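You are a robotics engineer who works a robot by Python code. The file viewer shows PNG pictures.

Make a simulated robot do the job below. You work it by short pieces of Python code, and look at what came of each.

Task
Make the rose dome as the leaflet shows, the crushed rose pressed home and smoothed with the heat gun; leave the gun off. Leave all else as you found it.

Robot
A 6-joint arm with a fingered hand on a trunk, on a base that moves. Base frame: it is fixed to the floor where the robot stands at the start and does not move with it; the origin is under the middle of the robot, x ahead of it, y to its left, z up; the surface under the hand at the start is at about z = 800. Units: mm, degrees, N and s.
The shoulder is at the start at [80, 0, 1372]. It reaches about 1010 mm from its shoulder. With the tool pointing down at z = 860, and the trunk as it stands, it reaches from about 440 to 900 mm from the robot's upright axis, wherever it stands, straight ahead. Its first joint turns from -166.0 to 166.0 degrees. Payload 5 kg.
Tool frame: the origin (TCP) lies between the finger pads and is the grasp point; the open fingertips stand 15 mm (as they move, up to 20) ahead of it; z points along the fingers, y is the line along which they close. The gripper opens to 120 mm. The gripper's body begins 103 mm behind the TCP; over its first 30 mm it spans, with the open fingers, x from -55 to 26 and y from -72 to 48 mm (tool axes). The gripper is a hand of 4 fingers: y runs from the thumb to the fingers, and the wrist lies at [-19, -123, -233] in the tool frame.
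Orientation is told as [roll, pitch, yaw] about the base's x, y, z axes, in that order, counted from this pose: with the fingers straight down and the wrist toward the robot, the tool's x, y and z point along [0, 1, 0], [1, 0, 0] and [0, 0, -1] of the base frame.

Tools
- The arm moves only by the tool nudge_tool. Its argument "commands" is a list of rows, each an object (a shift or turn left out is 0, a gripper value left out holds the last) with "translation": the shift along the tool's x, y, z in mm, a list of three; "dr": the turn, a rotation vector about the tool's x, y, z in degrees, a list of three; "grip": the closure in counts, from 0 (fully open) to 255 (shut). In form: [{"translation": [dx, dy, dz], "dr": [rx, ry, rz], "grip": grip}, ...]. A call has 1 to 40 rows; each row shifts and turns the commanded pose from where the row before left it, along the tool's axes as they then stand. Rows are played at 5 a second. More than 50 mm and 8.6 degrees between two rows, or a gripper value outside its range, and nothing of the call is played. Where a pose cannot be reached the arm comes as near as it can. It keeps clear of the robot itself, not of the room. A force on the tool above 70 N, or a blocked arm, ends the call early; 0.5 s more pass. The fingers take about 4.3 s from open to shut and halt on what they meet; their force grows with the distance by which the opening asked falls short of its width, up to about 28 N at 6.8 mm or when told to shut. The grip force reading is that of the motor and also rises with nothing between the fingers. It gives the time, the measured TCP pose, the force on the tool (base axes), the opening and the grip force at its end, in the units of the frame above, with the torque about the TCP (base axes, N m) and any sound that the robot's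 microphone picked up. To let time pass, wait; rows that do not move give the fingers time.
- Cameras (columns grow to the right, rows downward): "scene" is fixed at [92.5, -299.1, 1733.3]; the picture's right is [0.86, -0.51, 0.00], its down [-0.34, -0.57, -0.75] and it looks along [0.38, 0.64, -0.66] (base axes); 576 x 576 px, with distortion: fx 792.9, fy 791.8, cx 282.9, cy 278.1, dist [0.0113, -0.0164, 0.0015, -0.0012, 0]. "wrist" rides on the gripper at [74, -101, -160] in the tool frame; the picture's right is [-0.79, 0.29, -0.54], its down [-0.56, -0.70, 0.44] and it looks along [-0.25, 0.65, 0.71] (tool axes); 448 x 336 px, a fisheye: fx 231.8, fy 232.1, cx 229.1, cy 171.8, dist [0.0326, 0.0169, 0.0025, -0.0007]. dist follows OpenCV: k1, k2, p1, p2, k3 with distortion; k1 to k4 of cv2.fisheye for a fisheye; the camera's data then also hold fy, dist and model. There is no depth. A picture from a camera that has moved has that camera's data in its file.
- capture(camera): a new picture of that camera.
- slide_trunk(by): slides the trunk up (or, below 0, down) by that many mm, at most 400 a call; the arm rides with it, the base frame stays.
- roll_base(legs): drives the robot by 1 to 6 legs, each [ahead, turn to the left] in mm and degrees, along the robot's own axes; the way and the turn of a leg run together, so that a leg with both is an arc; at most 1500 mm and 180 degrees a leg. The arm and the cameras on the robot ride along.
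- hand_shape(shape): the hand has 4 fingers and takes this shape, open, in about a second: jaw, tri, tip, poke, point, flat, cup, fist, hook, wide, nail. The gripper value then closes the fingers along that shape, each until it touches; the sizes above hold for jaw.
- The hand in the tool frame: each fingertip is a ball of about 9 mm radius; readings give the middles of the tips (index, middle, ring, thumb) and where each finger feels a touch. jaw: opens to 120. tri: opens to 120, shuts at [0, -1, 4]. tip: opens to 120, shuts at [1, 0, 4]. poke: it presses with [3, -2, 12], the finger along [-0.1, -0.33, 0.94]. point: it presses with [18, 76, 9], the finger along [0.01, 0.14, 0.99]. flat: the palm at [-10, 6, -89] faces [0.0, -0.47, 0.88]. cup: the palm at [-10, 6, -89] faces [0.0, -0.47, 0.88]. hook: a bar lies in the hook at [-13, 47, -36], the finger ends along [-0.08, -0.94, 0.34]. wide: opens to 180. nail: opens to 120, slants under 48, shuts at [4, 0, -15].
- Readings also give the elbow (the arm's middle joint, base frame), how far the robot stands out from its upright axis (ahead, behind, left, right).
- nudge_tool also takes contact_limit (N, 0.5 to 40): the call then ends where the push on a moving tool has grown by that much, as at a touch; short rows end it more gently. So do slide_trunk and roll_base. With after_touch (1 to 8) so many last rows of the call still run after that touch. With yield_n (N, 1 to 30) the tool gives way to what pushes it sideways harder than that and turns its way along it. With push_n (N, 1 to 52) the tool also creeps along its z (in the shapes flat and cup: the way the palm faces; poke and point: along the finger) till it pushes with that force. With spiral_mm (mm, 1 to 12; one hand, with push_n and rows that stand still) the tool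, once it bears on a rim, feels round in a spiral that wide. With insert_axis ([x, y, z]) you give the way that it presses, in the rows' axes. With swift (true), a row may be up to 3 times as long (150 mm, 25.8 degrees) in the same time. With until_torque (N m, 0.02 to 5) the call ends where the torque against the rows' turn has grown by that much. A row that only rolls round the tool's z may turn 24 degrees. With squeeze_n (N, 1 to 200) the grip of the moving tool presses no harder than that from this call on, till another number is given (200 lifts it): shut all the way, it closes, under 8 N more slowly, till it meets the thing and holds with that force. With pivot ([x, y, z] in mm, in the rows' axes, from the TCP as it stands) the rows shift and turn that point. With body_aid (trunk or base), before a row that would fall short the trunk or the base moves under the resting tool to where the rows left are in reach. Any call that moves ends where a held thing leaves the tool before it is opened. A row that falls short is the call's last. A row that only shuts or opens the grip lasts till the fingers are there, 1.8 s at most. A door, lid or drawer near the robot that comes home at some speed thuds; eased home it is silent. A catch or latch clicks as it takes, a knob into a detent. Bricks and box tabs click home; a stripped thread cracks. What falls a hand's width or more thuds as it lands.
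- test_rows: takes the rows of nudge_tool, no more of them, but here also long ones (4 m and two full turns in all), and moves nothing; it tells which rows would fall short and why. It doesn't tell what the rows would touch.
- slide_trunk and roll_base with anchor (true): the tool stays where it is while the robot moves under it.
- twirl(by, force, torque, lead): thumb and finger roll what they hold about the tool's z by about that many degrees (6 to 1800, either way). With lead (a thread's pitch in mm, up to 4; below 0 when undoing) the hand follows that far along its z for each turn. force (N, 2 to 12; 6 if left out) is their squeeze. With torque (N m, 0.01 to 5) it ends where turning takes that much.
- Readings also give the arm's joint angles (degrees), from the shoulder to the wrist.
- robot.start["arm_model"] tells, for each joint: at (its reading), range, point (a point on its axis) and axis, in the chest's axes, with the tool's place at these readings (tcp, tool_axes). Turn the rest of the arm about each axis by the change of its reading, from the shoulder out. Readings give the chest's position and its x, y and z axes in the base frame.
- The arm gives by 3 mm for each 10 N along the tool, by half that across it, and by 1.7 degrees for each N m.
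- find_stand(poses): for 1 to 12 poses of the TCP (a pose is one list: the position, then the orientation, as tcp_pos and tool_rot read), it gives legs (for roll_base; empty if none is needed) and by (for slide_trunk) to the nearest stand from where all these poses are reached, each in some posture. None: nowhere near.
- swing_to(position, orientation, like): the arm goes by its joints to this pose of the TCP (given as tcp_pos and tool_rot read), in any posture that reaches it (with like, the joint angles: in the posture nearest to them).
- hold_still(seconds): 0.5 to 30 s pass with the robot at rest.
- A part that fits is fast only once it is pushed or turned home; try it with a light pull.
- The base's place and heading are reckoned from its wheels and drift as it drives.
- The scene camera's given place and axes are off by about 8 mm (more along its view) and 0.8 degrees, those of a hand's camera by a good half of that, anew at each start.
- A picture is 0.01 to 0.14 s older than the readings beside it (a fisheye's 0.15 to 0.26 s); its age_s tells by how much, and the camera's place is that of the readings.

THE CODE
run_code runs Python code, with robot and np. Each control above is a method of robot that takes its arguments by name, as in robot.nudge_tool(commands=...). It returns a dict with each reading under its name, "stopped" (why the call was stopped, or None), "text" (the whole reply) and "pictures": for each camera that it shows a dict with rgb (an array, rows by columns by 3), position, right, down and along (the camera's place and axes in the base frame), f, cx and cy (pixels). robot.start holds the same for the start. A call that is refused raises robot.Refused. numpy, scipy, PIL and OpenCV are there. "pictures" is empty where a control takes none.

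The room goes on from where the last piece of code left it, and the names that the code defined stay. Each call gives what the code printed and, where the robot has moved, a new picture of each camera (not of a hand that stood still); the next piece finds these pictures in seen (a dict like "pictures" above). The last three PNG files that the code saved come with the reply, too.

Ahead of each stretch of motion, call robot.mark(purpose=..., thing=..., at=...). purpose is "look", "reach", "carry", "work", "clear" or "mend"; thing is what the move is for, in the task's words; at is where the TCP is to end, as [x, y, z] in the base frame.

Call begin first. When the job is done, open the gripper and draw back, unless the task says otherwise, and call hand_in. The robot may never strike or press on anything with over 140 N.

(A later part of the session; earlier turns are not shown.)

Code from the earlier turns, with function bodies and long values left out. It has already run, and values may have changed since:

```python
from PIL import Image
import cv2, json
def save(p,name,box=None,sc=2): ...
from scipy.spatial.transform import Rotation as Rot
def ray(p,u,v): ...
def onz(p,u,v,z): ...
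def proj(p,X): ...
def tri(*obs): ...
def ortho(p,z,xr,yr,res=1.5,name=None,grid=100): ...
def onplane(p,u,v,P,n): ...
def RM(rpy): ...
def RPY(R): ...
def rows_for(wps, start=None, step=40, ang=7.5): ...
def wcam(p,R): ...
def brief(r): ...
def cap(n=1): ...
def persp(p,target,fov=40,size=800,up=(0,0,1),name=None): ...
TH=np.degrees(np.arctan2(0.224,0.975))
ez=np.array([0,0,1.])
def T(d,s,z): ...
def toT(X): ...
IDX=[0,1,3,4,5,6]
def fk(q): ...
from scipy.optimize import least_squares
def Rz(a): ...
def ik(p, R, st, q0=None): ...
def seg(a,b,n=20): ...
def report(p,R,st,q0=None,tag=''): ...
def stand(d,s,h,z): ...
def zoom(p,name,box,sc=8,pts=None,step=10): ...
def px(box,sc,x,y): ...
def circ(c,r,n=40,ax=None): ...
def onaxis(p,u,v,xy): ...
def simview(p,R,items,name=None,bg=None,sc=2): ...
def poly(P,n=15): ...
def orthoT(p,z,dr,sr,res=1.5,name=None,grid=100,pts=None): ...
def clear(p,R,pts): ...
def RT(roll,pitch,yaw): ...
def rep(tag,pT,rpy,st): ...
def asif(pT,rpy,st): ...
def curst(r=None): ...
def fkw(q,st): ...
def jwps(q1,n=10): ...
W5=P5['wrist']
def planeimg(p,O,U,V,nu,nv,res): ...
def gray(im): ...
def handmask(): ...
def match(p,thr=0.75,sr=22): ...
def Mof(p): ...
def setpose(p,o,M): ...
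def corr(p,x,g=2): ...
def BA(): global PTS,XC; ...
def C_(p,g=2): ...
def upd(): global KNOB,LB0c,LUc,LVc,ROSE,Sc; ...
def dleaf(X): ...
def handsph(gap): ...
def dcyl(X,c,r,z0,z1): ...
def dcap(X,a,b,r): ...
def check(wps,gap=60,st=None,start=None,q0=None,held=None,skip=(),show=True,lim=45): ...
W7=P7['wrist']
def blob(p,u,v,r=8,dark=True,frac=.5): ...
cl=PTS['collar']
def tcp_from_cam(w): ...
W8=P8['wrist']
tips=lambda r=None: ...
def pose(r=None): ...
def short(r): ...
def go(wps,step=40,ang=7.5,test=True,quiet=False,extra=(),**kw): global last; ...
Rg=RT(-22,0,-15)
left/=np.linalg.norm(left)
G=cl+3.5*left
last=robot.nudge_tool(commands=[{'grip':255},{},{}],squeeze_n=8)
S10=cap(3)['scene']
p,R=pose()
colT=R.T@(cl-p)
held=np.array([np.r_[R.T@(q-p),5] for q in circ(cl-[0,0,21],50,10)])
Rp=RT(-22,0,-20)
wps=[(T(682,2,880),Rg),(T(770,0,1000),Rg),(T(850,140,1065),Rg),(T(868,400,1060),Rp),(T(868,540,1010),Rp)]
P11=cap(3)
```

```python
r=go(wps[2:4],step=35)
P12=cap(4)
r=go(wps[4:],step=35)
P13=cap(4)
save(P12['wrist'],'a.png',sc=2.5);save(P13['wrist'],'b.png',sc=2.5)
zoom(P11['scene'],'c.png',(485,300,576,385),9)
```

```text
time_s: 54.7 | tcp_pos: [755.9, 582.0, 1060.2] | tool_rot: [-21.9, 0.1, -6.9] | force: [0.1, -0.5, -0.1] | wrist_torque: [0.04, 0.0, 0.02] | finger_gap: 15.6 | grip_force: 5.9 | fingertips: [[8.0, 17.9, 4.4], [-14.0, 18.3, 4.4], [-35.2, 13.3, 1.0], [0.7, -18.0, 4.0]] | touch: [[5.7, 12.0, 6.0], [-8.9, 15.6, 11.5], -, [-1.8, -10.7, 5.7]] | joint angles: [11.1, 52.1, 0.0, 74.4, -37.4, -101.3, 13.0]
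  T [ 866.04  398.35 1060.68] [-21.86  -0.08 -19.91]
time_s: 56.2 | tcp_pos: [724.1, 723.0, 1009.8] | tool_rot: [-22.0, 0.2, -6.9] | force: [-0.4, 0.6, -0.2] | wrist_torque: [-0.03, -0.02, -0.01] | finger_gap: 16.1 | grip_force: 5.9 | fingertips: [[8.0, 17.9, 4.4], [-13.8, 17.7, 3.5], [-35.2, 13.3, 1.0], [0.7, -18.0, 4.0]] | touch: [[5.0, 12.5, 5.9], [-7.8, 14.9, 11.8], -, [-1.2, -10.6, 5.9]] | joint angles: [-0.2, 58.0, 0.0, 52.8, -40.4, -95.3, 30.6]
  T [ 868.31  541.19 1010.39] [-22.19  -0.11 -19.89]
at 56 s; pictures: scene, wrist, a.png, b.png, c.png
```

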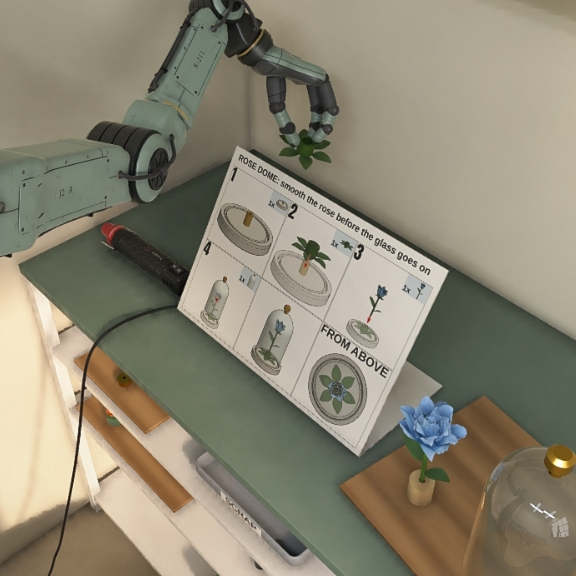

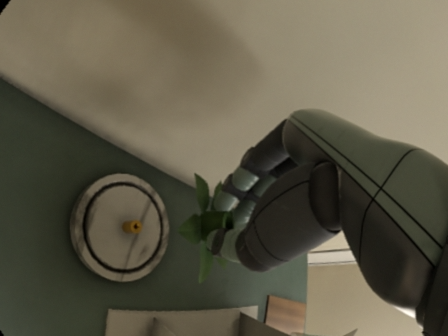

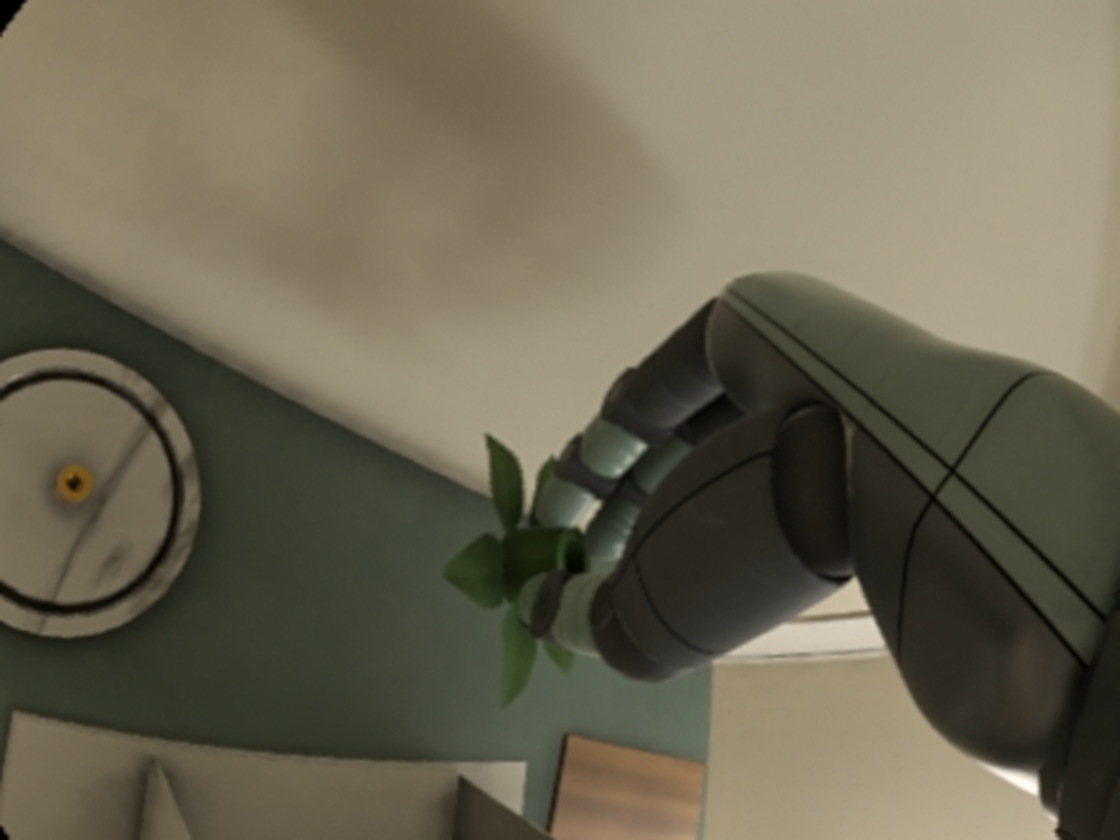

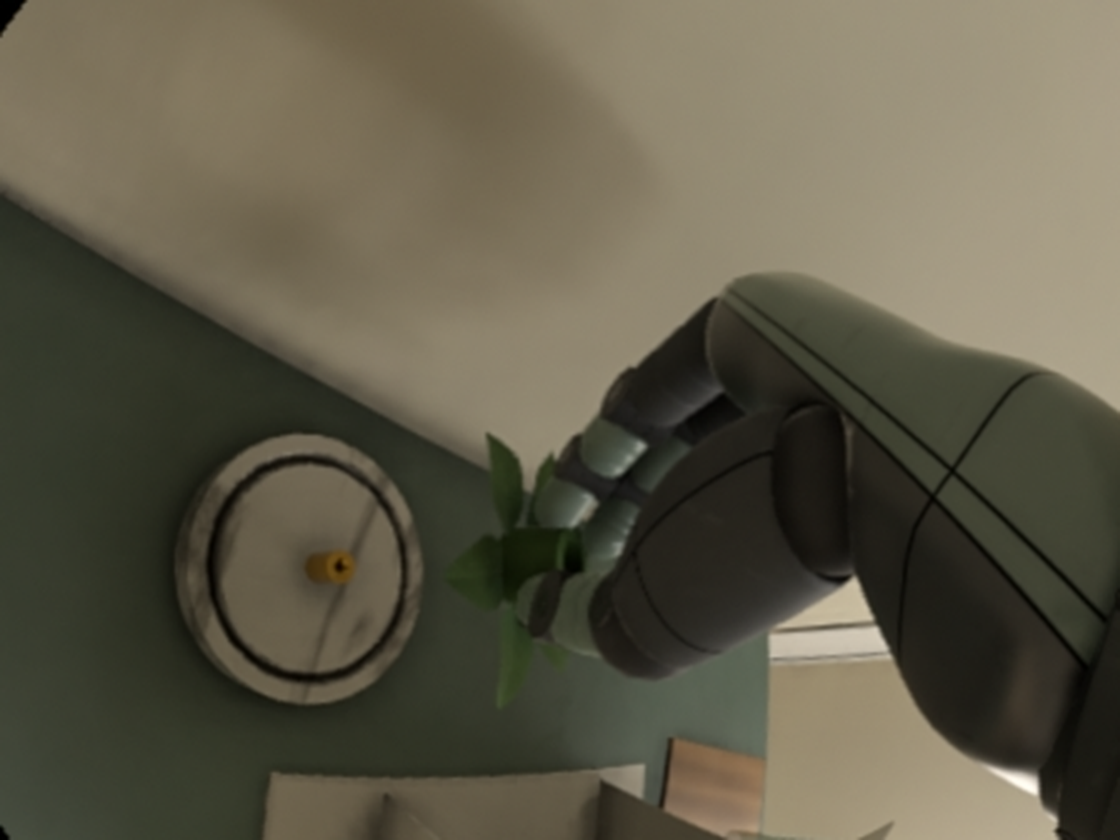

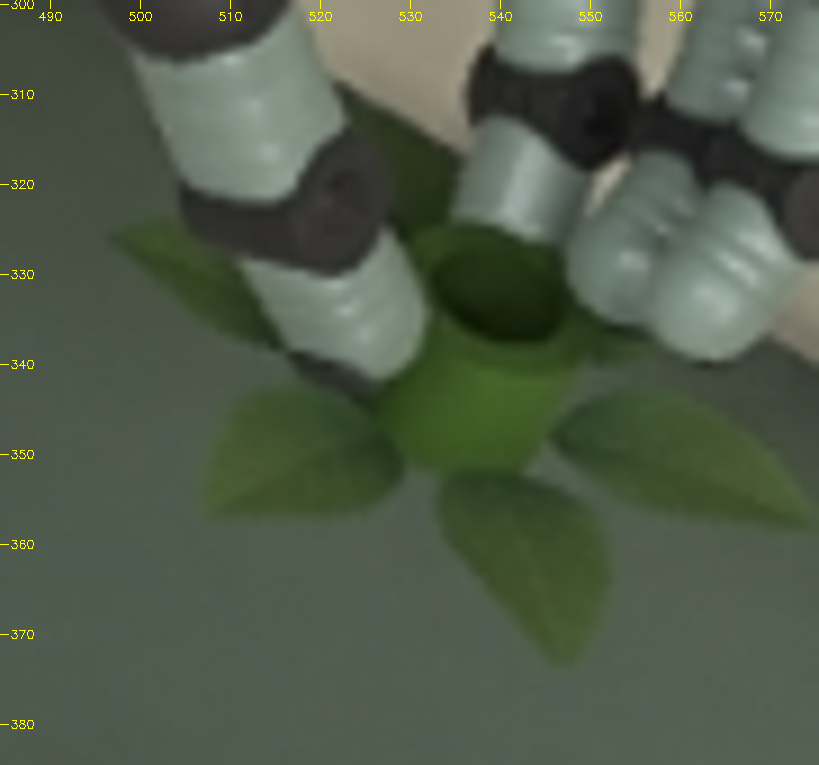

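```python
P13=cap(3);W12,W13,S13=P12['wrist'],P13['wrist'],P13['scene']
zoom(W13,'a.png',(160,160,260,295),7.5);zoom(S13,'b.png',(270,118,342,178),13)
z1=np.array(Image.fromarray(W12['rgb']).crop((14,178,44,208)).resize((480,480),Image.BICUBIC));z2=np.array(Image.fromarray(W13['rgb']).crop((117,212,147,242)).resize((480,480),Image.BICUBIC));Image.fromarray(np.hstack([z1,z2])).save('c.png')
a=blob(W12,29,193,4);b=blob(W13,135.5,226,4);print(a,b)
X,e=tri((C_(W12),*a[:2]),(C_(W13),*b[:2]),(C_(W5),58.3,76.5));print(toT(X),e)
```

```text
(np.float64(29.184597678142513), np.float64(193.04948959167334), np.float64(2.4923916972569824)) (np.float64(135.29755784061697), np.float64(226.18364395886888), np.float64(1.967092919493562))
[868.57 537.77 851.4 ] [1.4, 1.5, 1.3]
at 56 s; pictures: a.png, b.png, c.png
```

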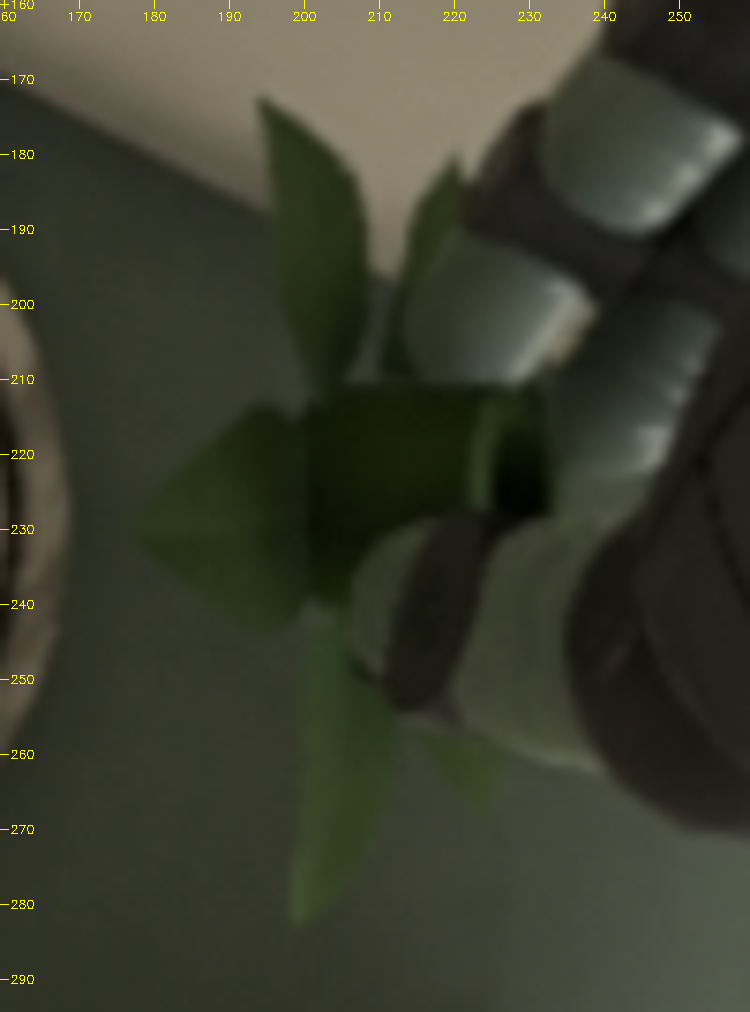

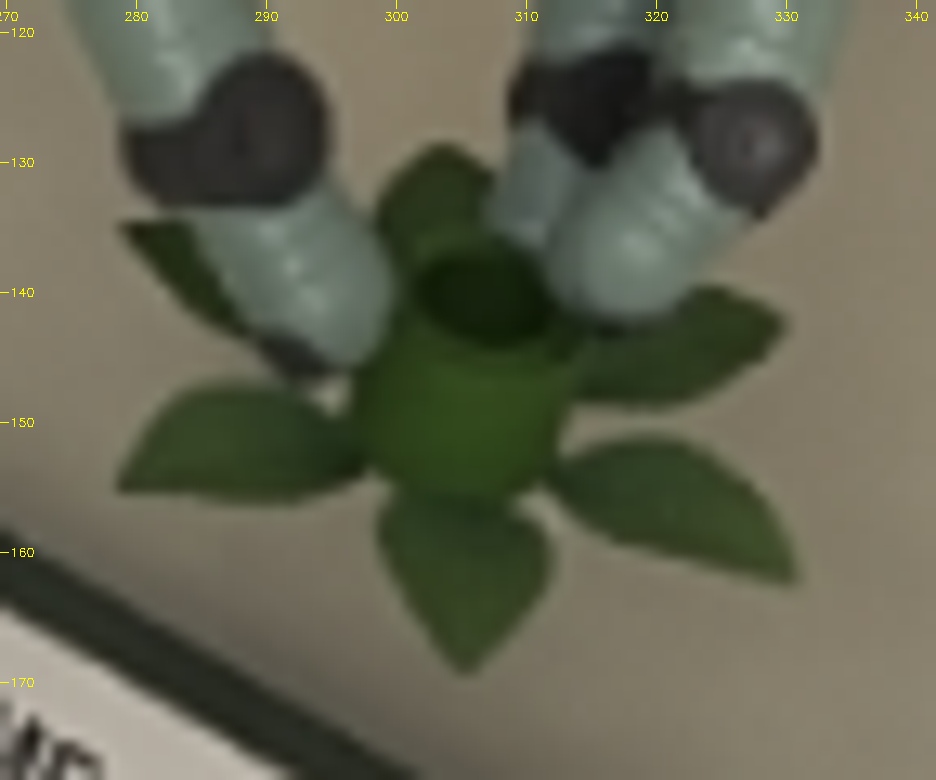

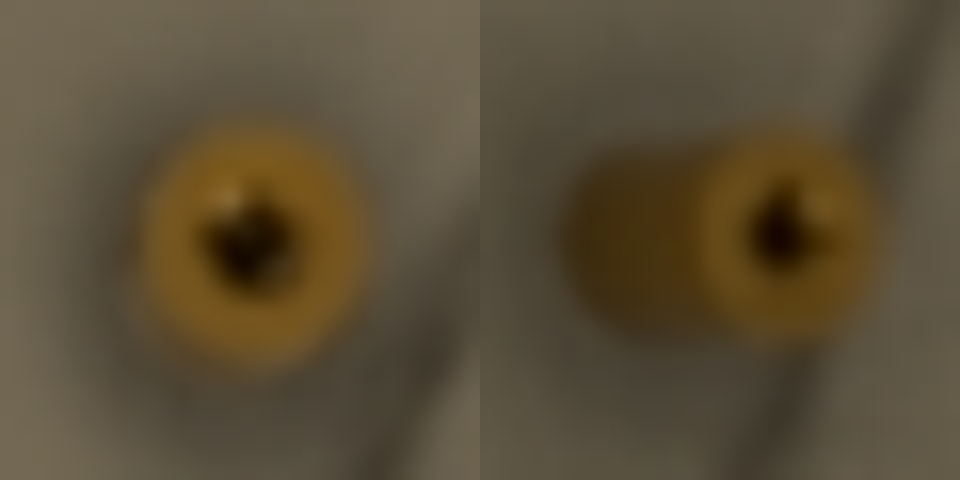

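```python
ang=np.radians(-8.5+60*np.arange(6));TIPM=np.stack([54.3*np.cos(ang),54.3*np.sin(ang),np.full(6,-19.7)],1)
def fitcollar(obs,p0):
    def f(x):
        Q=Rz(TH)@Rot.from_rotvec(x[3:],degrees=True).as_matrix();r=[]
        for c,k,uv,w in obs:
            m=TIPM[k] if k>=0 else np.zeros(3);r+=list(w*(proj(c,x[:3]+Q@m)[0]-uv))
        return r
    s_=least_squares(f,np.r_[p0,0,0,0]);Q=Rz(TH)@Rot.from_rotvec(s_.x[3:],degrees=True).as_matrix()
    print('top',toT(s_.x[:3]),'axis',toT(Q[:,2]),'tilt %.1f'%np.degrees(np.arccos(Q[2,2])),'bottom',toT(s_.x[:3]-26*Q[:,2]),'res',np.round(s_.fun,1));return s_.x[:3],Q
c=C_(W13);s=C_(S13);p,R=pose()
ow=[(c,1,(193.7,172),1),(c,0,(220.5,179.7),1),(c,2,(177,230.7),1),(c,3,(199,283.3),1),(c,4,(224.7,268),1)]
os_=[(s,0,(330.5,142.5),1),(s,5,(331,162.7),1),(s,4,(305.5,169.7),1),(s,3,(278.3,155.3),1),(s,2,(278.3,134.6),1),(s,1,(303.5,128.3),1),(s,-1,(306.7,140),1)]
ct,Q=fitcollar(ow,p);fitcollar(os_,p);fitcollar(ow+os_,p)
def rayprofile_fit(obs,c0,r0,kind,wid=5,chan=None,n=72,fixr=False,fixz=False,it=3,mask=True):
    c0=np.array(c0,float)
    for _ in range(it):
        pts=[]
        for cam in obs:
            g=gray(cam['rgb']) if chan is None else chan(cam['rgb'].astype(np.float32))
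            for a in np.linspace(0,2*np.pi,n,endpoint=False):
                rr=np.linspace(r0-wid,r0+wid,81);uv=proj(cam,c0+rr[:,None]*np.array([np.cos(a),np.sin(a),0])).astype(np.float32)
                if (uv<1).any() or (uv[:,0]>g.shape[1]-2).any() or (uv[:,1]>g.shape[0]-2).any(): continue
                if 'mask' in cam and cam['mask'][uv[:,1].astype(int),uv[:,0].astype(int)].any(): continue
                v=cv2.remap(g,uv[None,:,0],uv[None,:,1],cv2.INTER_CUBIC)[0];v=np.convolve(np.pad(v,4,'edge'),np.ones(9)/9,'valid')
                sc={'dark':-v,'fall':-np.gradient(v),'rise':np.gradient(v)}[kind];i=sc.argmax()
                if 2<i<78: pts.append(ray(cam,*uv[i]))
        O=np.array([q[0] for q in pts]);D=np.array([q[1] for q in pts])
        def f(x):
            z=c0[2] if fixz else x[2];P=O+D*((z-O[:,2])/D[:,2])[:,None];return np.linalg.norm(P[:,:2]-x[:2],axis=1)-(r0 if fixr else x[3])
        s_=least_squares(f,np.r_[c0,r0],loss='cauchy',f_scale=.4);c0,r0=s_.x[:3],s_.x[3]
    print('circle',toT(c0),'r %.2f'%r0,'n',len(pts),'med %.2f'%np.median(np.abs(s_.fun)));return c0,r0
X,e=tri((C_(W12),29.4,192.9),(c,135.75,226.2));print('post',toT(X),e);POST=X
gc,gr=rayprofile_fit([C_(W12),c],X-[0,0,30],62,'dark',6)
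zoom(c,'a.png',(60,160,260,295),5.5,pts=np.vstack([circ(gc,gr,60),circ(X,8.5,20),circ(gc+[0,0,2],76,60),ct+TIPM@Q.T,circ(ct,15,30,Q[:,2]),circ(ct-26*Q[:,2],15,30,Q[:,2])]))
```

```text
top [ 864.84  534.52 1009.75] axis [ 0.02 -0.25  0.97] tilt 14.3 bottom [864.28 540.93 984.56] res [ 0.2  0.2 -0.2 -0.3 -0.   0.  -0.  -0.2  0.1  0.4]
top [ 852.78  530.17 1015.25] axis [ 0.04 -0.24  0.97] tilt 14.3 bottom [851.62 536.47 990.05] res [-0.5 -0.3  0.3  0.1 -0.2  0.  -0.1 -0.1 -0.1  0.   0.3  0.2  0.2  0.1]
top [ 863.27  536.31 1010.25] axis [ 0.03 -0.26  0.96] tilt 15.4 bottom [862.54 543.15 985.18] res [-0.8  0.6 -1.5  0.5 -0.9  1.2 -1.1  1.6 -1.4  2.   1.3 -1.7  1.8 -1.
  1.3 -1.   1.9 -1.4  2.1 -1.7  2.5 -1.5  2.1 -1. ]
post [869.74 536.17 848.8 ] [0.9, 0.9]
circle [869.64 536.78 822.59] r 64.87 n 121 med 0.43
at 56 s; pictures: a.png
```

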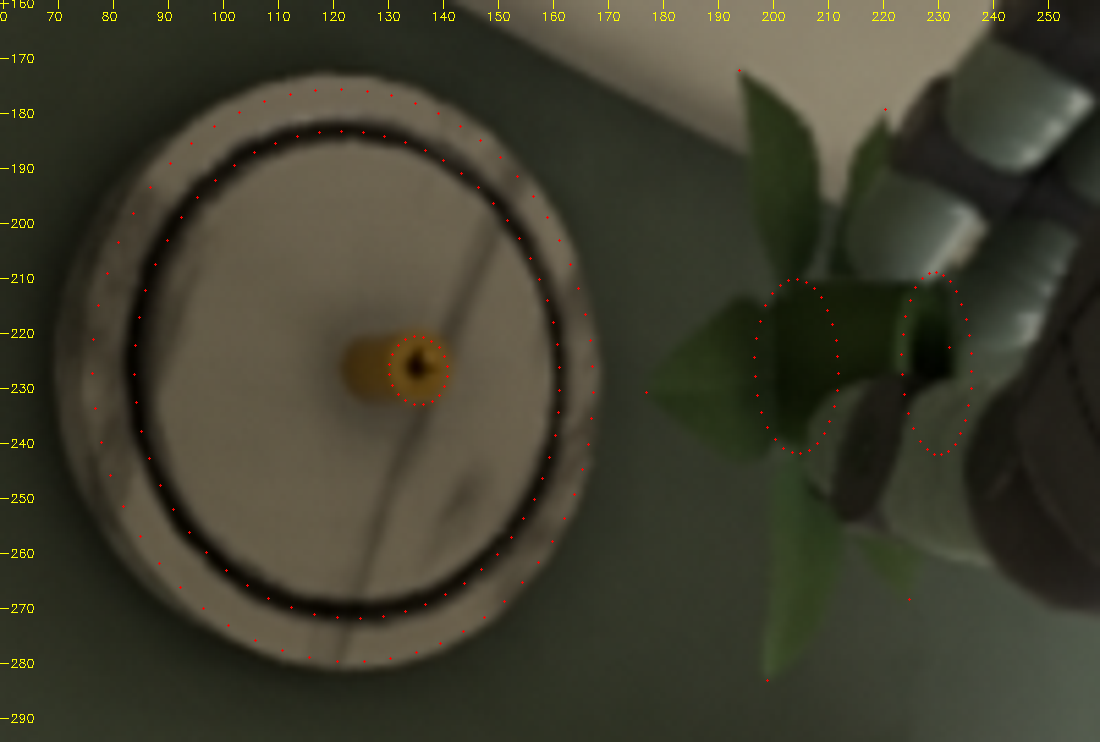

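```python
def align(a,b=ez):
    v=np.cross(a,b);s_=np.linalg.norm(v);return Rot.from_rotvec(v/s_*np.arctan2(s_,a@b)).as_matrix()
p,R=pose();botT=R.T@(ct-26*Q[:,2]-p);axT=R.T@Q[:,2];QT=R.T@Q
for dy in(10,15,20,25):
    Rn=Rz(dy)@align(Q[:,2])@R;print(dy,RPY(Rn)-[0,0,TH])
    check([(POST+[0,0,16]-Rn@botT,Rn),(POST+[0,0,-28]-Rn@botT,Rn)],gap=20,skip=('table',))
```

```text
10 [-35.24  -6.09  -9.18]
[872. 543. 890.] q [ -4.  54.  35. -54. -77.  37.] err 0 {'wallB': (36, 'finger')}
[872. 543. 846.] q [ -4.  61.  12. -57. -68.  51.] err 1 {'wallB': (37, 'finger')}
15 [-35.24  -6.09  -4.18]
[871. 543. 890.] q [ -4.  49.  44. -52. -76.  30.] err 0 {'wallB': (36, 'finger')}
[871. 543. 846.] q [ -4.  51.  33. -54. -71.  38.] err 0 {'wallB': (40, 'finger')}
20 [-35.24  -6.09   0.82]
[871. 544. 890.] q [ -3.  45.  52. -50. -74.  24.] err 0 {'wallB': (36, 'finger')}
[871. 544. 846.] q [ -3.  46.  43. -52. -69.  30.] err 0 {'leaflet': (42, 'fore'), 'wallB': (44, 'finger')}
25 [-35.24  -6.09   5.82]
[870. 544. 890.] q [ -3.  42.  58. -47. -72.  18.] err 0 {'leaflet': (43, 'fore'), 'wallB': (37, 'finger')}
[870. 544. 846.] q [ -3.  42.  50. -49. -67.  23.] err 0 {'leaflet': (35, 'fore')}
at 56 s; pictures: none, as the robot has not moved
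```

```python
Rn=Rz(18)@align(Q[:,2])@R
r=go([(POST+[0,0,18]-Rn@botT,Rn)],step=25)
P14=cap(4);W14=P14['wrist'];c=C_(W14);p,R=pose();ct2=p+R@botT+26*R@axT;Q2=R@QT
def bright(w,g=1.8): d=dict(w);d['rgb']=np.clip(w['rgb']*g,0,255).astype(np.uint8);return d
zoom(bright(c),'a.png',(130,160,260,295),7.5,pts=np.vstack([circ(gc,gr,60),circ(POST,8.5,20),circ(POST-[0,0,26],8.5,20),ct2+TIPM@Q2.T,circ(ct2,15,30,Q2[:,2]),circ(ct2-26*Q2[:,2],15,30,Q2[:,2])]))
```

```text
time_s: 57.7 | tcp_pos: [727.2, 724.0, 889.5] | tool_rot: [-35.3, -6.0, 11.5] | force: [0.0, -0.1, -0.1] | wrist_torque: [-0.06, -0.01, -0.01] | finger_gap: 16.1 | grip_force: 5.7 | fingertips: [[8.0, 17.9, 4.4], [-13.8, 17.7, 3.5], [-35.2, 13.3, 1.0], [0.7, -18.0, 4.0]] | touch: [[5.1, 11.5, 6.0], [-9.1, 14.3, 12.5], -, [-0.9, -11.5, 6.2]] | joint angles: [-3.4, 46.9, 0.0, 48.7, -50.6, -75.1, 26.4]
  T [871.4  543.93 890.77] [-35.36  -6.16  -1.34]
at 58 s; pictures: scene, wrist, a.png
```

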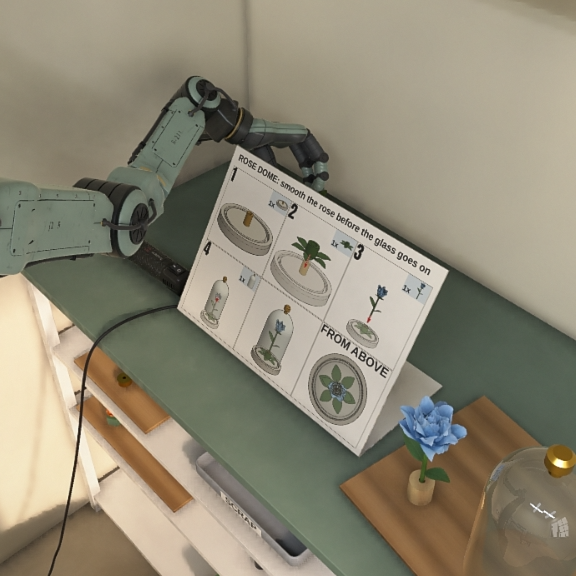

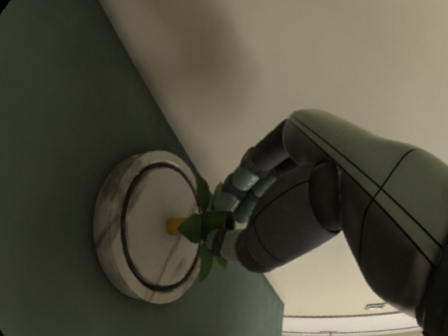

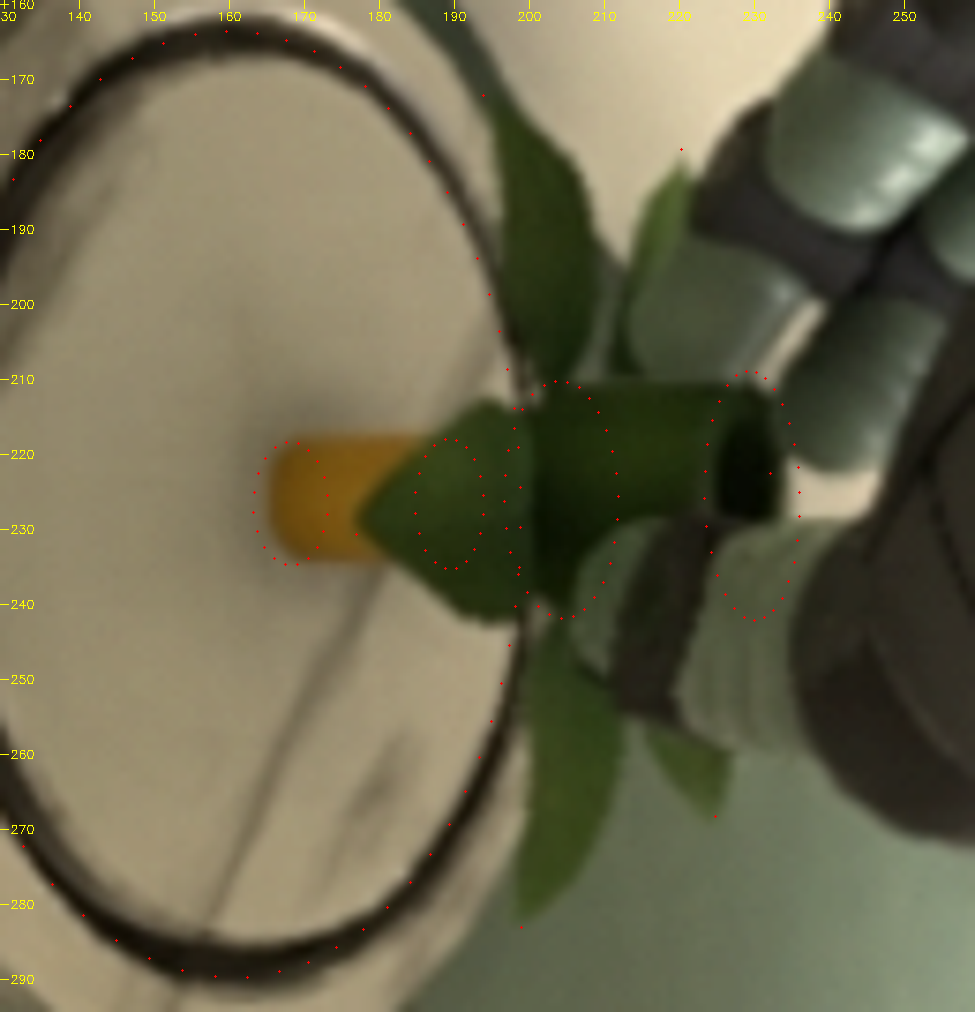

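```python
m=np.zeros((336,448),np.uint8);m[:,191:]=1;c['mask']=m
ic,ir=rayprofile_fit([C_(W12),C_(W13),c],gc+[0,0,2],62,'fall',4)
for cam in(C_(W12),C_(W13),c): ic1,_=rayprofile_fit([cam],ic,ir,'fall',3,fixr=True)
ct2,Q2=fitcollar([(c,1,(193.7,171.7),.5),(c,0,(220.7,179.7),1),(c,2,(176.3,228.7),1),(c,3,(198.7,283),1),(c,4,(225,269),1)],p)
print('post now',toT(POST))
```

```text
circle [869.52 536.75 824.65] r 61.59 n 174 med 0.64
circle [869.18 535.95 822.35] r 61.59 n 51 med 0.29
circle [870.24 537.46 823.86] r 61.59 n 72 med 0.50
circle [869.89 536.76 824.61] r 61.59 n 52 med 0.28
top [869.9  537.61 892.24] axis [0.   0.01 1.  ] tilt 0.8 bottom [869.82 537.26 866.24] res [ 0.  -0.2 -0.1 -0.   0.1  0.1 -0.1 -0.2  0.1  0.2]
post now [869.74 536.17 848.8 ]
at 58 s; pictures: none, as the robot has not moved
```

```python
p,R=pose();pA=p+T(0.2,-0.5,0)
r=go([(pA-[0,0,10],R),(pA-[0,0,25],R)],step=5,contact_limit=2.5)
def showcol():
    global c
    c=C_(cap(3)['wrist']);d=pose()[0]-p
    zoom(bright(c),'a.png',(130,150,270,300),6.5,pts=np.vstack([circ(ic,ir,60),circ(POST,8.5,20),circ(POST-[0,0,24],8.5,20),d+ct2+TIPM@Q2.T,circ(d+ct2,15,30,Q2[:,2]),circ(d+ct2-26*Q2[:,2],15,30,Q2[:,2])]))
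showcol()
```

```text
time_s: 59.3 | tcp_pos: [728.4, 724.2, 876.9] | tool_rot: [-35.2, -6.0, 11.6] | force: [-1.4, -0.3, -0.3] | wrist_torque: [0.0, -0.01, 0.03] | finger_gap: 16.0 | grip_force: 6.8 | fingertips: [[8.6, 17.0, 5.1], [-14.1, 18.3, 3.8], [-35.2, 13.3, 1.0], [1.3, -17.9, 2.5]] | touch: [[5.1, 12.1, 5.9], [-7.4, 15.2, 12.9], -, [0.1, -9.3, 6.1]] | joint angles: [-3.2, 47.1, 0.0, 46.2, -51.0, -73.5, 28.3] | stopped in row 6: the force on the tool changed by as much as was asked; the commanded pose now lies on the row's line, as far along as the tool got
  T [872.51 543.2  875.98] [-35.16  -6.18  -1.37]
at 59 s; pictures: scene, wrist, a.png
```

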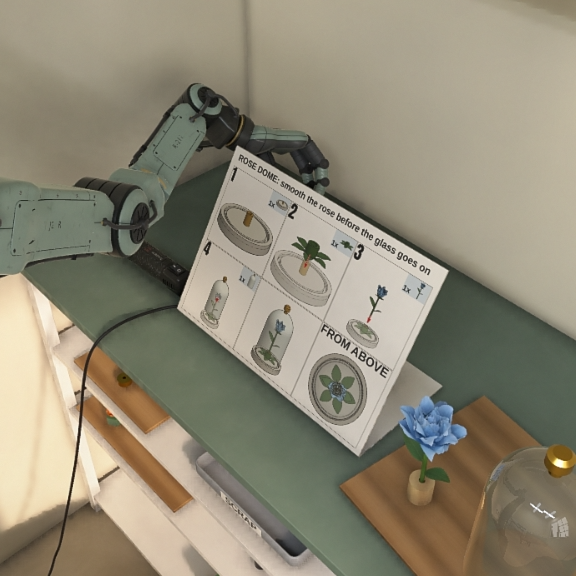

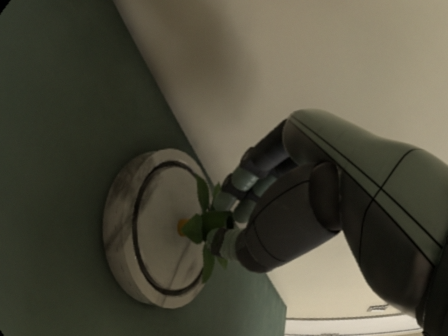

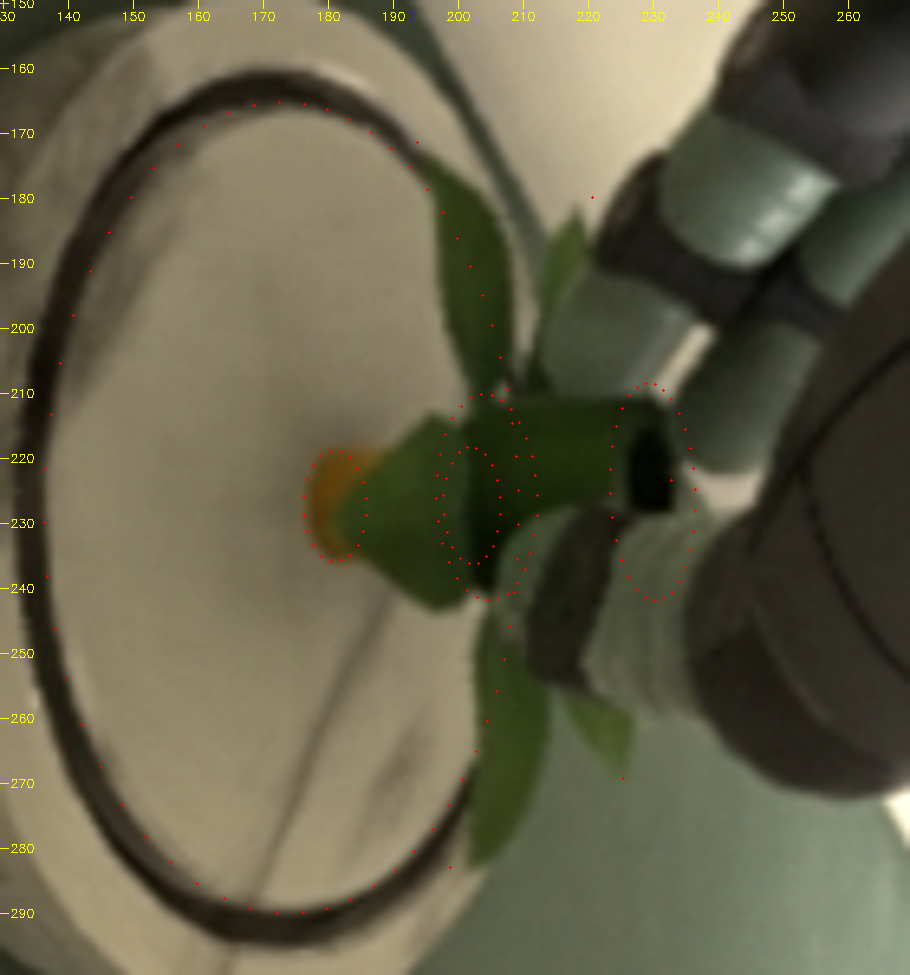

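```python
m=np.zeros((336,448),np.uint8);m[:,191:]=1;c['mask']=m
ic1,_=rayprofile_fit([c],ic,ir,'fall',3,fixr=True)
ct3,Q3=fitcollar([(c,1,(194.5,172.7),.5),(c,0,(218.2,180.7),1),(c,2,(180.3,229.7),1),(c,3,(201.7,283.7),1),(c,4,(224.7,268.7),1)],p)
print(toT(ct3+TIPM@Q3.T-ic1))
```

```text
circle [870.06 535.52 823.66] r 61.59 n 43 med 0.21
top [872.39 534.71 876.69] axis [ 0.05 -0.02  1.  ] tilt 3.4 bottom [870.97 535.33 850.73] res [-0.1 -0.2  0.  -0.1  0.   0.2  0.  -0.4 -0.   0.4]
[[ 55.21   4.98  30.54]
 [ 23.69  49.11  33.33]
 [-30.27  43.79  36.15]
 [-52.72  -5.65  36.19]
 [-21.19 -49.78  33.4 ]
 [ 32.77 -44.46  30.58]]
at 59 s; pictures: none, as the robot has not moved
```

```python
p,R=pose();ct2,Q2=ct3,Q3;pA=p+T(-1.5,0.2,0)
r=go([(pA,R),(pA,R),(pA-[0,0,10],R)],step=2.5,contact_limit=4)
showcol()
```

```text
time_s: 61.0 | tcp_pos: [726.8, 724.9, 866.2] | tool_rot: [-35.2, -6.1, 11.5] | force: [0.1, 0.5, -0.6] | wrist_torque: [0.03, 0.0, 0.03] | finger_gap: 16.0 | grip_force: 5.6 | fingertips: [[8.6, 17.0, 5.1], [-14.1, 18.3, 3.8], [-35.2, 13.3, 1.0], [-0.9, -18.3, 4.3]] | touch: [[5.3, 10.4, 5.3], [-8.6, 15.2, 13.9], -, [-1.0, -11.0, 6.6]] | joint angles: [-3.4, 47.0, 0.0, 44.6, -51.4, -72.6, 29.7]
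  T [868.81 544.53 867.33] [-35.21  -6.13  -1.34]
at 61 s; pictures: scene, wrist, a.png
```

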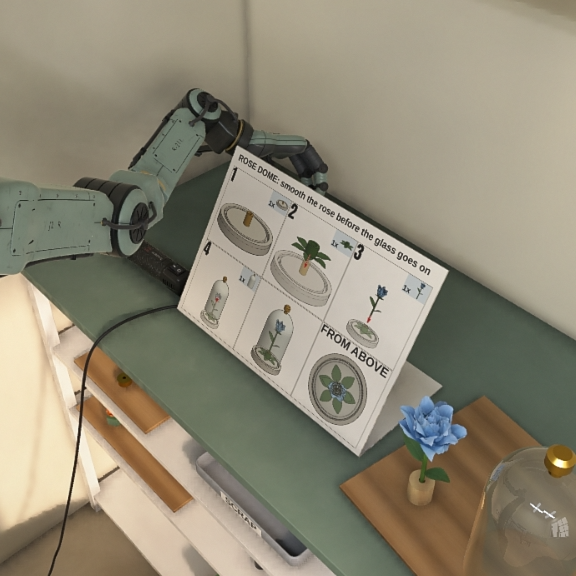

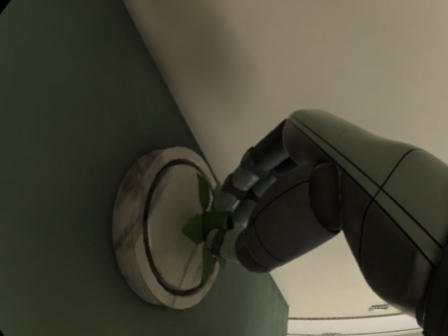

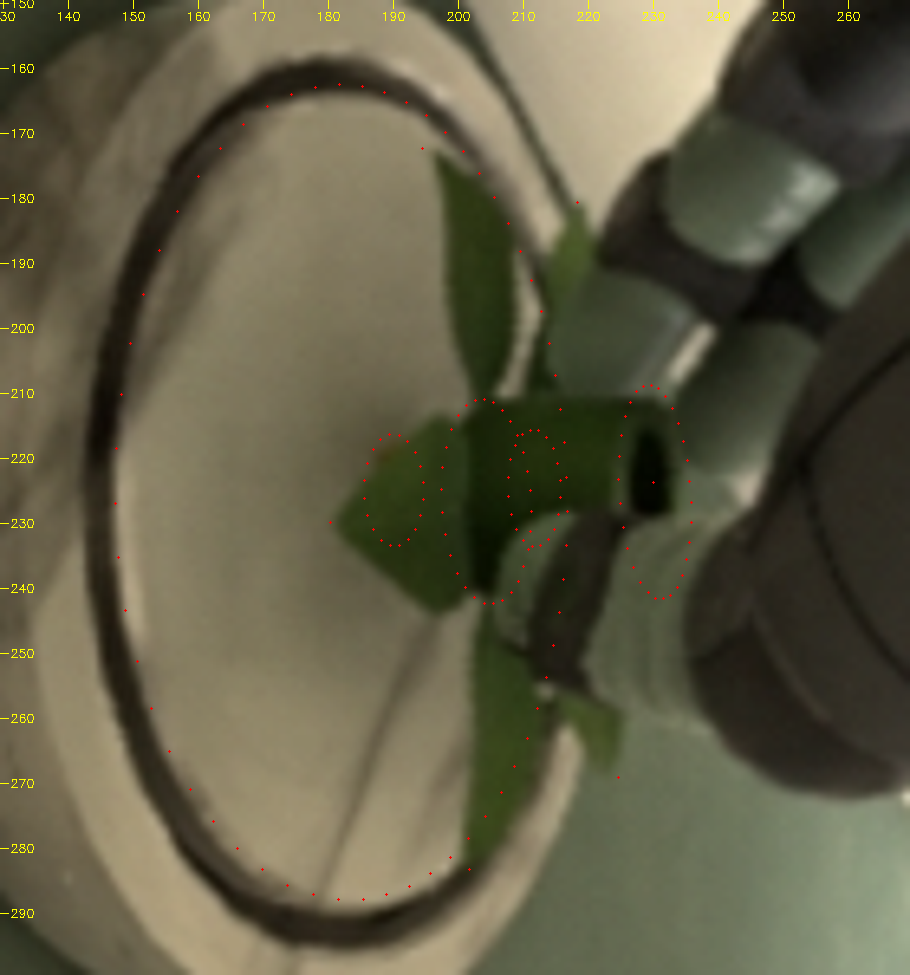

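```python
def rel(ds,**kw):
    p,R=pose();w=[];q=p.copy()
    for d in ds: q=q+np.array(d,float);w.append((q.copy(),R))
    return go(w,**kw)
r=rel([(0,0,-22)],step=3,contact_limit=5)
showcol()
```

```text
time_s: 63.3 | tcp_pos: [726.7, 725.7, 850.5] | tool_rot: [-35.2, -6.2, 11.6] | force: [-0.5, 0.1, 1.2] | wrist_torque: [0.02, -0.04, 0.02] | finger_gap: 17.1 | grip_force: 7.8 | fingertips: [[8.2, 16.7, 5.1], [-13.8, 17.8, 3.9], [-35.2, 13.3, 1.0], [0.5, -17.7, 2.9]] | touch: [[4.0, 10.6, 6.1], [-9.1, 15.9, 11.9], -, [-0.4, -11.4, 4.8]] | joint angles: [-3.4, 47.5, 0.0, 40.9, -52.4, -70.6, 32.5] | stopped in row 8: the force on the tool changed by as much as was asked; the commanded pose now lies on the row's line, as far along as the tool got
  T [870.22 545.57 851.16] [-35.17  -6.31  -1.34]
at 63 s; pictures: scene, wrist, a.png
```

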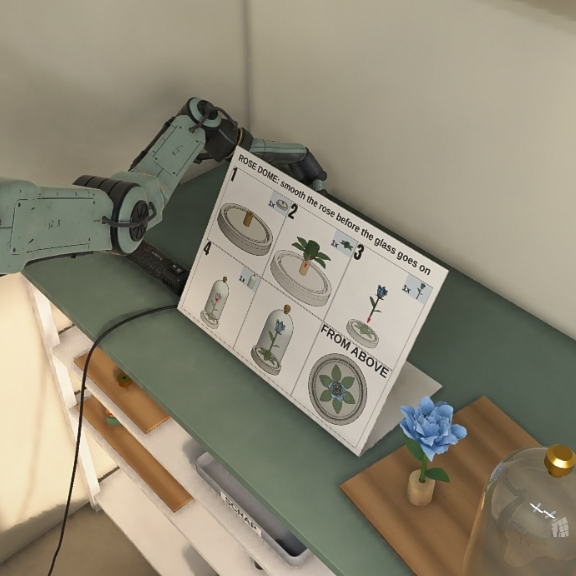

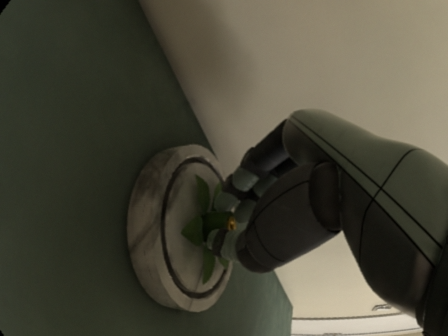

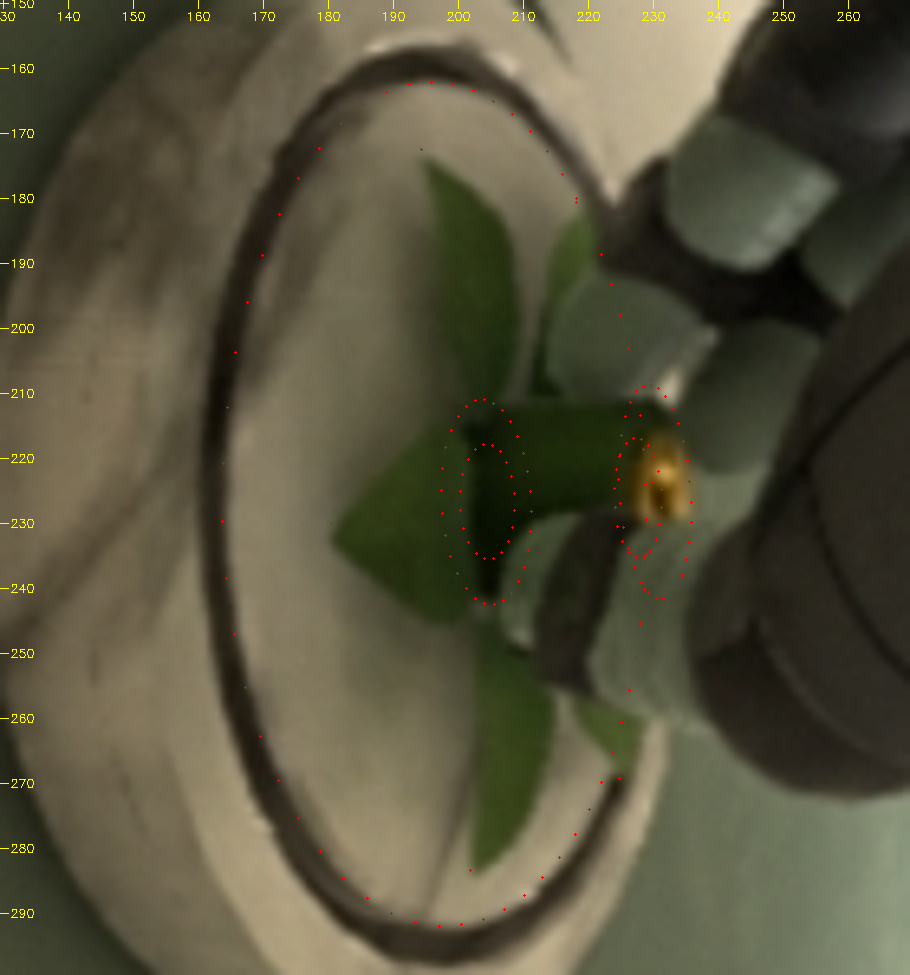

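```python
BASE=T(870,536.5,825);POST=T(870,536.5,851.5)
zoom(W7,'a.png',(90,296,190,336),9);zoom(W8,'b.png',(130,296,260,336),8)
for z in(865,875,885):print(toT(onz(Sc,449.5,482,z)-PTS['hole']))
st=curst();qf=np.array([40,-5,0,100,100,65,-10.])
for cz in(1331,1400):
 s2=st[:3]+[cz]
 for psi in(-15,-30,-45):
    Rr=RT(82,0,psi-90);Gr=T(571,8.5,908)-4.5*Rr[:,2]
    for tag,pp in(('pre',Gr-70*Rr[:,2]),('grasp',Gr),('up',Gr+[0,0,50])):
        q,e,pts=ik(pp,Rr,s2,qf);print(cz,psi,tag,q[IDX].round(),round(e),toT(pts[2]).round(),toT(pts[4]).round())
 for psi in(10,0,-10):
    Rr=RT(82,0,psi-90)
    for z in(960,915):
        q,e,pts=ik(T(870,536,z),Rr,s2,qf);print(cz,psi,'put',q[IDX].round(),round(e),toT(pts[2]).round(),toT(pts[4]).round(),clear(T(870,536,z),Rr,pts))
```

```text
[ 12.83 -33.77  18.88]
[  6.54 -37.15  28.88]
[  0.25 -40.54  38.88]
1331 -15 pre [ 66. -28. 121. 124.  17. -38.] 0 [ 37. 418. 952.] [306. 207. 932.]
1331 -15 grasp [ 60. -18. 113. 119.  23. -33.] 0 [ 83. 370. 932.] [373. 189. 922.]
1331 -15 up [ 60. -18. 121. 133.  28. -49.] 0 [ 85. 369. 931.] [373. 189. 972.]
1331 -30 pre [ 42. -24. 118. 101.  54. -15.] 0 [ 36. 354. 942.] [366. 269. 932.]
1331 -30 grasp [ 46. -14. 110. 103.  50. -18.] 0 [102. 341. 927.] [426. 234. 922.]
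1331 -30 up [ 46. -13. 118. 110.  53. -28.] 0 [105. 340. 926.] [426. 234. 972.]
1331 -45 pre [ 30. -14. 111.  98.  81. -13.] 0 [ 99. 325. 926.] [441. 313. 932.]
1331 -45 grasp [ 38.  -6. 103.  99.  73. -14.] 0 [153. 323. 922.] [490. 264. 922.]
1331 -45 up [ 38.  -6. 111. 101.  75. -22.] 0 [157. 323. 922.] [490. 264. 972.]
1331 10 put [ -5.  24.  71. 101.  61. -15.] 0 [331. 432. 977.] [619. 617. 973.] {'upper': (274, 567, 383), 'fore': (85, 475, 198), 'hand': (69, 468, 198), 'cam': (88, 378, 205)}
1331 10 put [-5. 25. 63. 96. 60. -6.] 0 [334. 434. 979.] [619. 617. 928.] {'upper': (272, 565, 381), 'fore': (74, 518, 198), 'hand': (81, 513, 198), 'cam': (95, 423, 205)}
1331 0 put [-7. 31. 60. 97. 73. -8.] 0 [ 358.  463. 1003.] [637. 659. 973.] {'upper': (261, 549, 352), 'fore': (108, 470, 156), 'hand': (98, 467, 156), 'cam': (118, 377, 178)}
1331 0 put [-7. 33. 50. 94. 72.  1.] 0 [ 365.  468. 1009.] [637. 659. 928.] {'upper': (258, 544, 347), 'fore': (99, 512, 156), 'hand': (113, 512, 156), 'cam': (126, 422, 178)}
1331 -10 put [-9. 40. 44. 96. 83.  0.] 0 [ 394.  498. 1046.] [661. 698. 973.] {'upper': (250, 513, 317), 'fore': (127, 463, 117), 'hand': (122, 465, 117), 'cam': (146, 376, 154)}
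1331 -10 put [-9. 46. 26. 94. 82. 13.] 0 [ 413.  513. 1074.] [661. 698. 928.] {'upper': (246, 484, 302), 'fore': (123, 474, 117), 'hand': (140, 510, 117), 'cam': (155, 421, 154)}
1400 -15 pre [ 66. -26. 108.  84.  14.   3.] 0 [  46.  411. 1017.] [306. 207. 932.]
1400 -15 grasp [ 60. -17. 100.  91.  20.  -3.] 0 [ 90. 365. 999.] [373. 189. 922.]
1400 -15 up [ 60. -18. 110. 112.  22. -26.] 0 [  84.  369. 1001.] [373. 189. 972.]
1400 -30 pre [ 42. -22. 106.  93.  52.  -1.] 0 [  44.  352. 1009.] [366. 269. 932.]
1400 -30 grasp [ 46. -13.  97.  93.  49.  -3.] 0 [109. 339. 994.] [426. 234. 922.]
1400 -30 up [ 46. -14. 106. 101.  50. -14.] 0 [102. 341. 995.] [426. 234. 972.]
1400 -45 pre [ 30. -13.  99.  96.  80.  -2.] 0 [105. 324. 995.] [441. 313. 932.]
1400 -45 grasp [38. -5. 90. 95. 72. -1.] 0 [160. 322. 991.] [490. 264. 922.]
1400 -45 up [ 38.  -6.  99.  98.  73. -10.] 0 [154. 323. 991.] [490. 264. 972.]
1400 10 put [-5. 26. 57. 93. 59. -1.] 0 [ 338.  437. 1051.] [619. 617. 973.] {'upper': (303, 532, 378), 'fore': (87, 475, 198), 'hand': (69, 468, 198), 'cam': (88, 378, 205)}
1400 10 put [-5. 29. 44. 87. 59. 11.] 0 [ 354.  447. 1063.] [619. 617. 928.] {'upper': (295, 519, 368), 'fore': (78, 504, 198), 'hand': (81, 513, 198), 'cam': (95, 423, 205)}
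1400 0 put [-7. 34. 43. 93. 72.  6.] 0 [ 372.  473. 1086.] [637. 659. 973.] {'upper': (289, 499, 342), 'fore': (114, 463, 156), 'hand': (98, 467, 156), 'cam': (118, 377, 178)}
1400 0 put [-7. 46. 12. 86. 72. 27.] 0 [ 419.  506. 1143.] [636. 659. 928.] {'upper': (275, 432, 309), 'fore': (110, 431, 156), 'hand': (113, 512, 156), 'cam': (126, 422, 178)}
1400 -10 put [-9. 50. 12. 93. 81. 22.] 6 [ 430.  524. 1170.] [657. 693. 978.] {'upper': (278, 406, 291), 'fore': (139, 400, 122), 'hand': (120, 462, 122), 'cam': (146, 376, 154)}
1400 -10 put [-9. 48. 12. 93. 78. 25.] 26 [ 422.  516. 1154.] [642. 678. 949.] {'upper': (277, 422, 299), 'fore': (127, 420, 137), 'hand': (126, 493, 137), 'cam': (155, 421, 154)}
at 63 s; pictures: a.png, b.png
```

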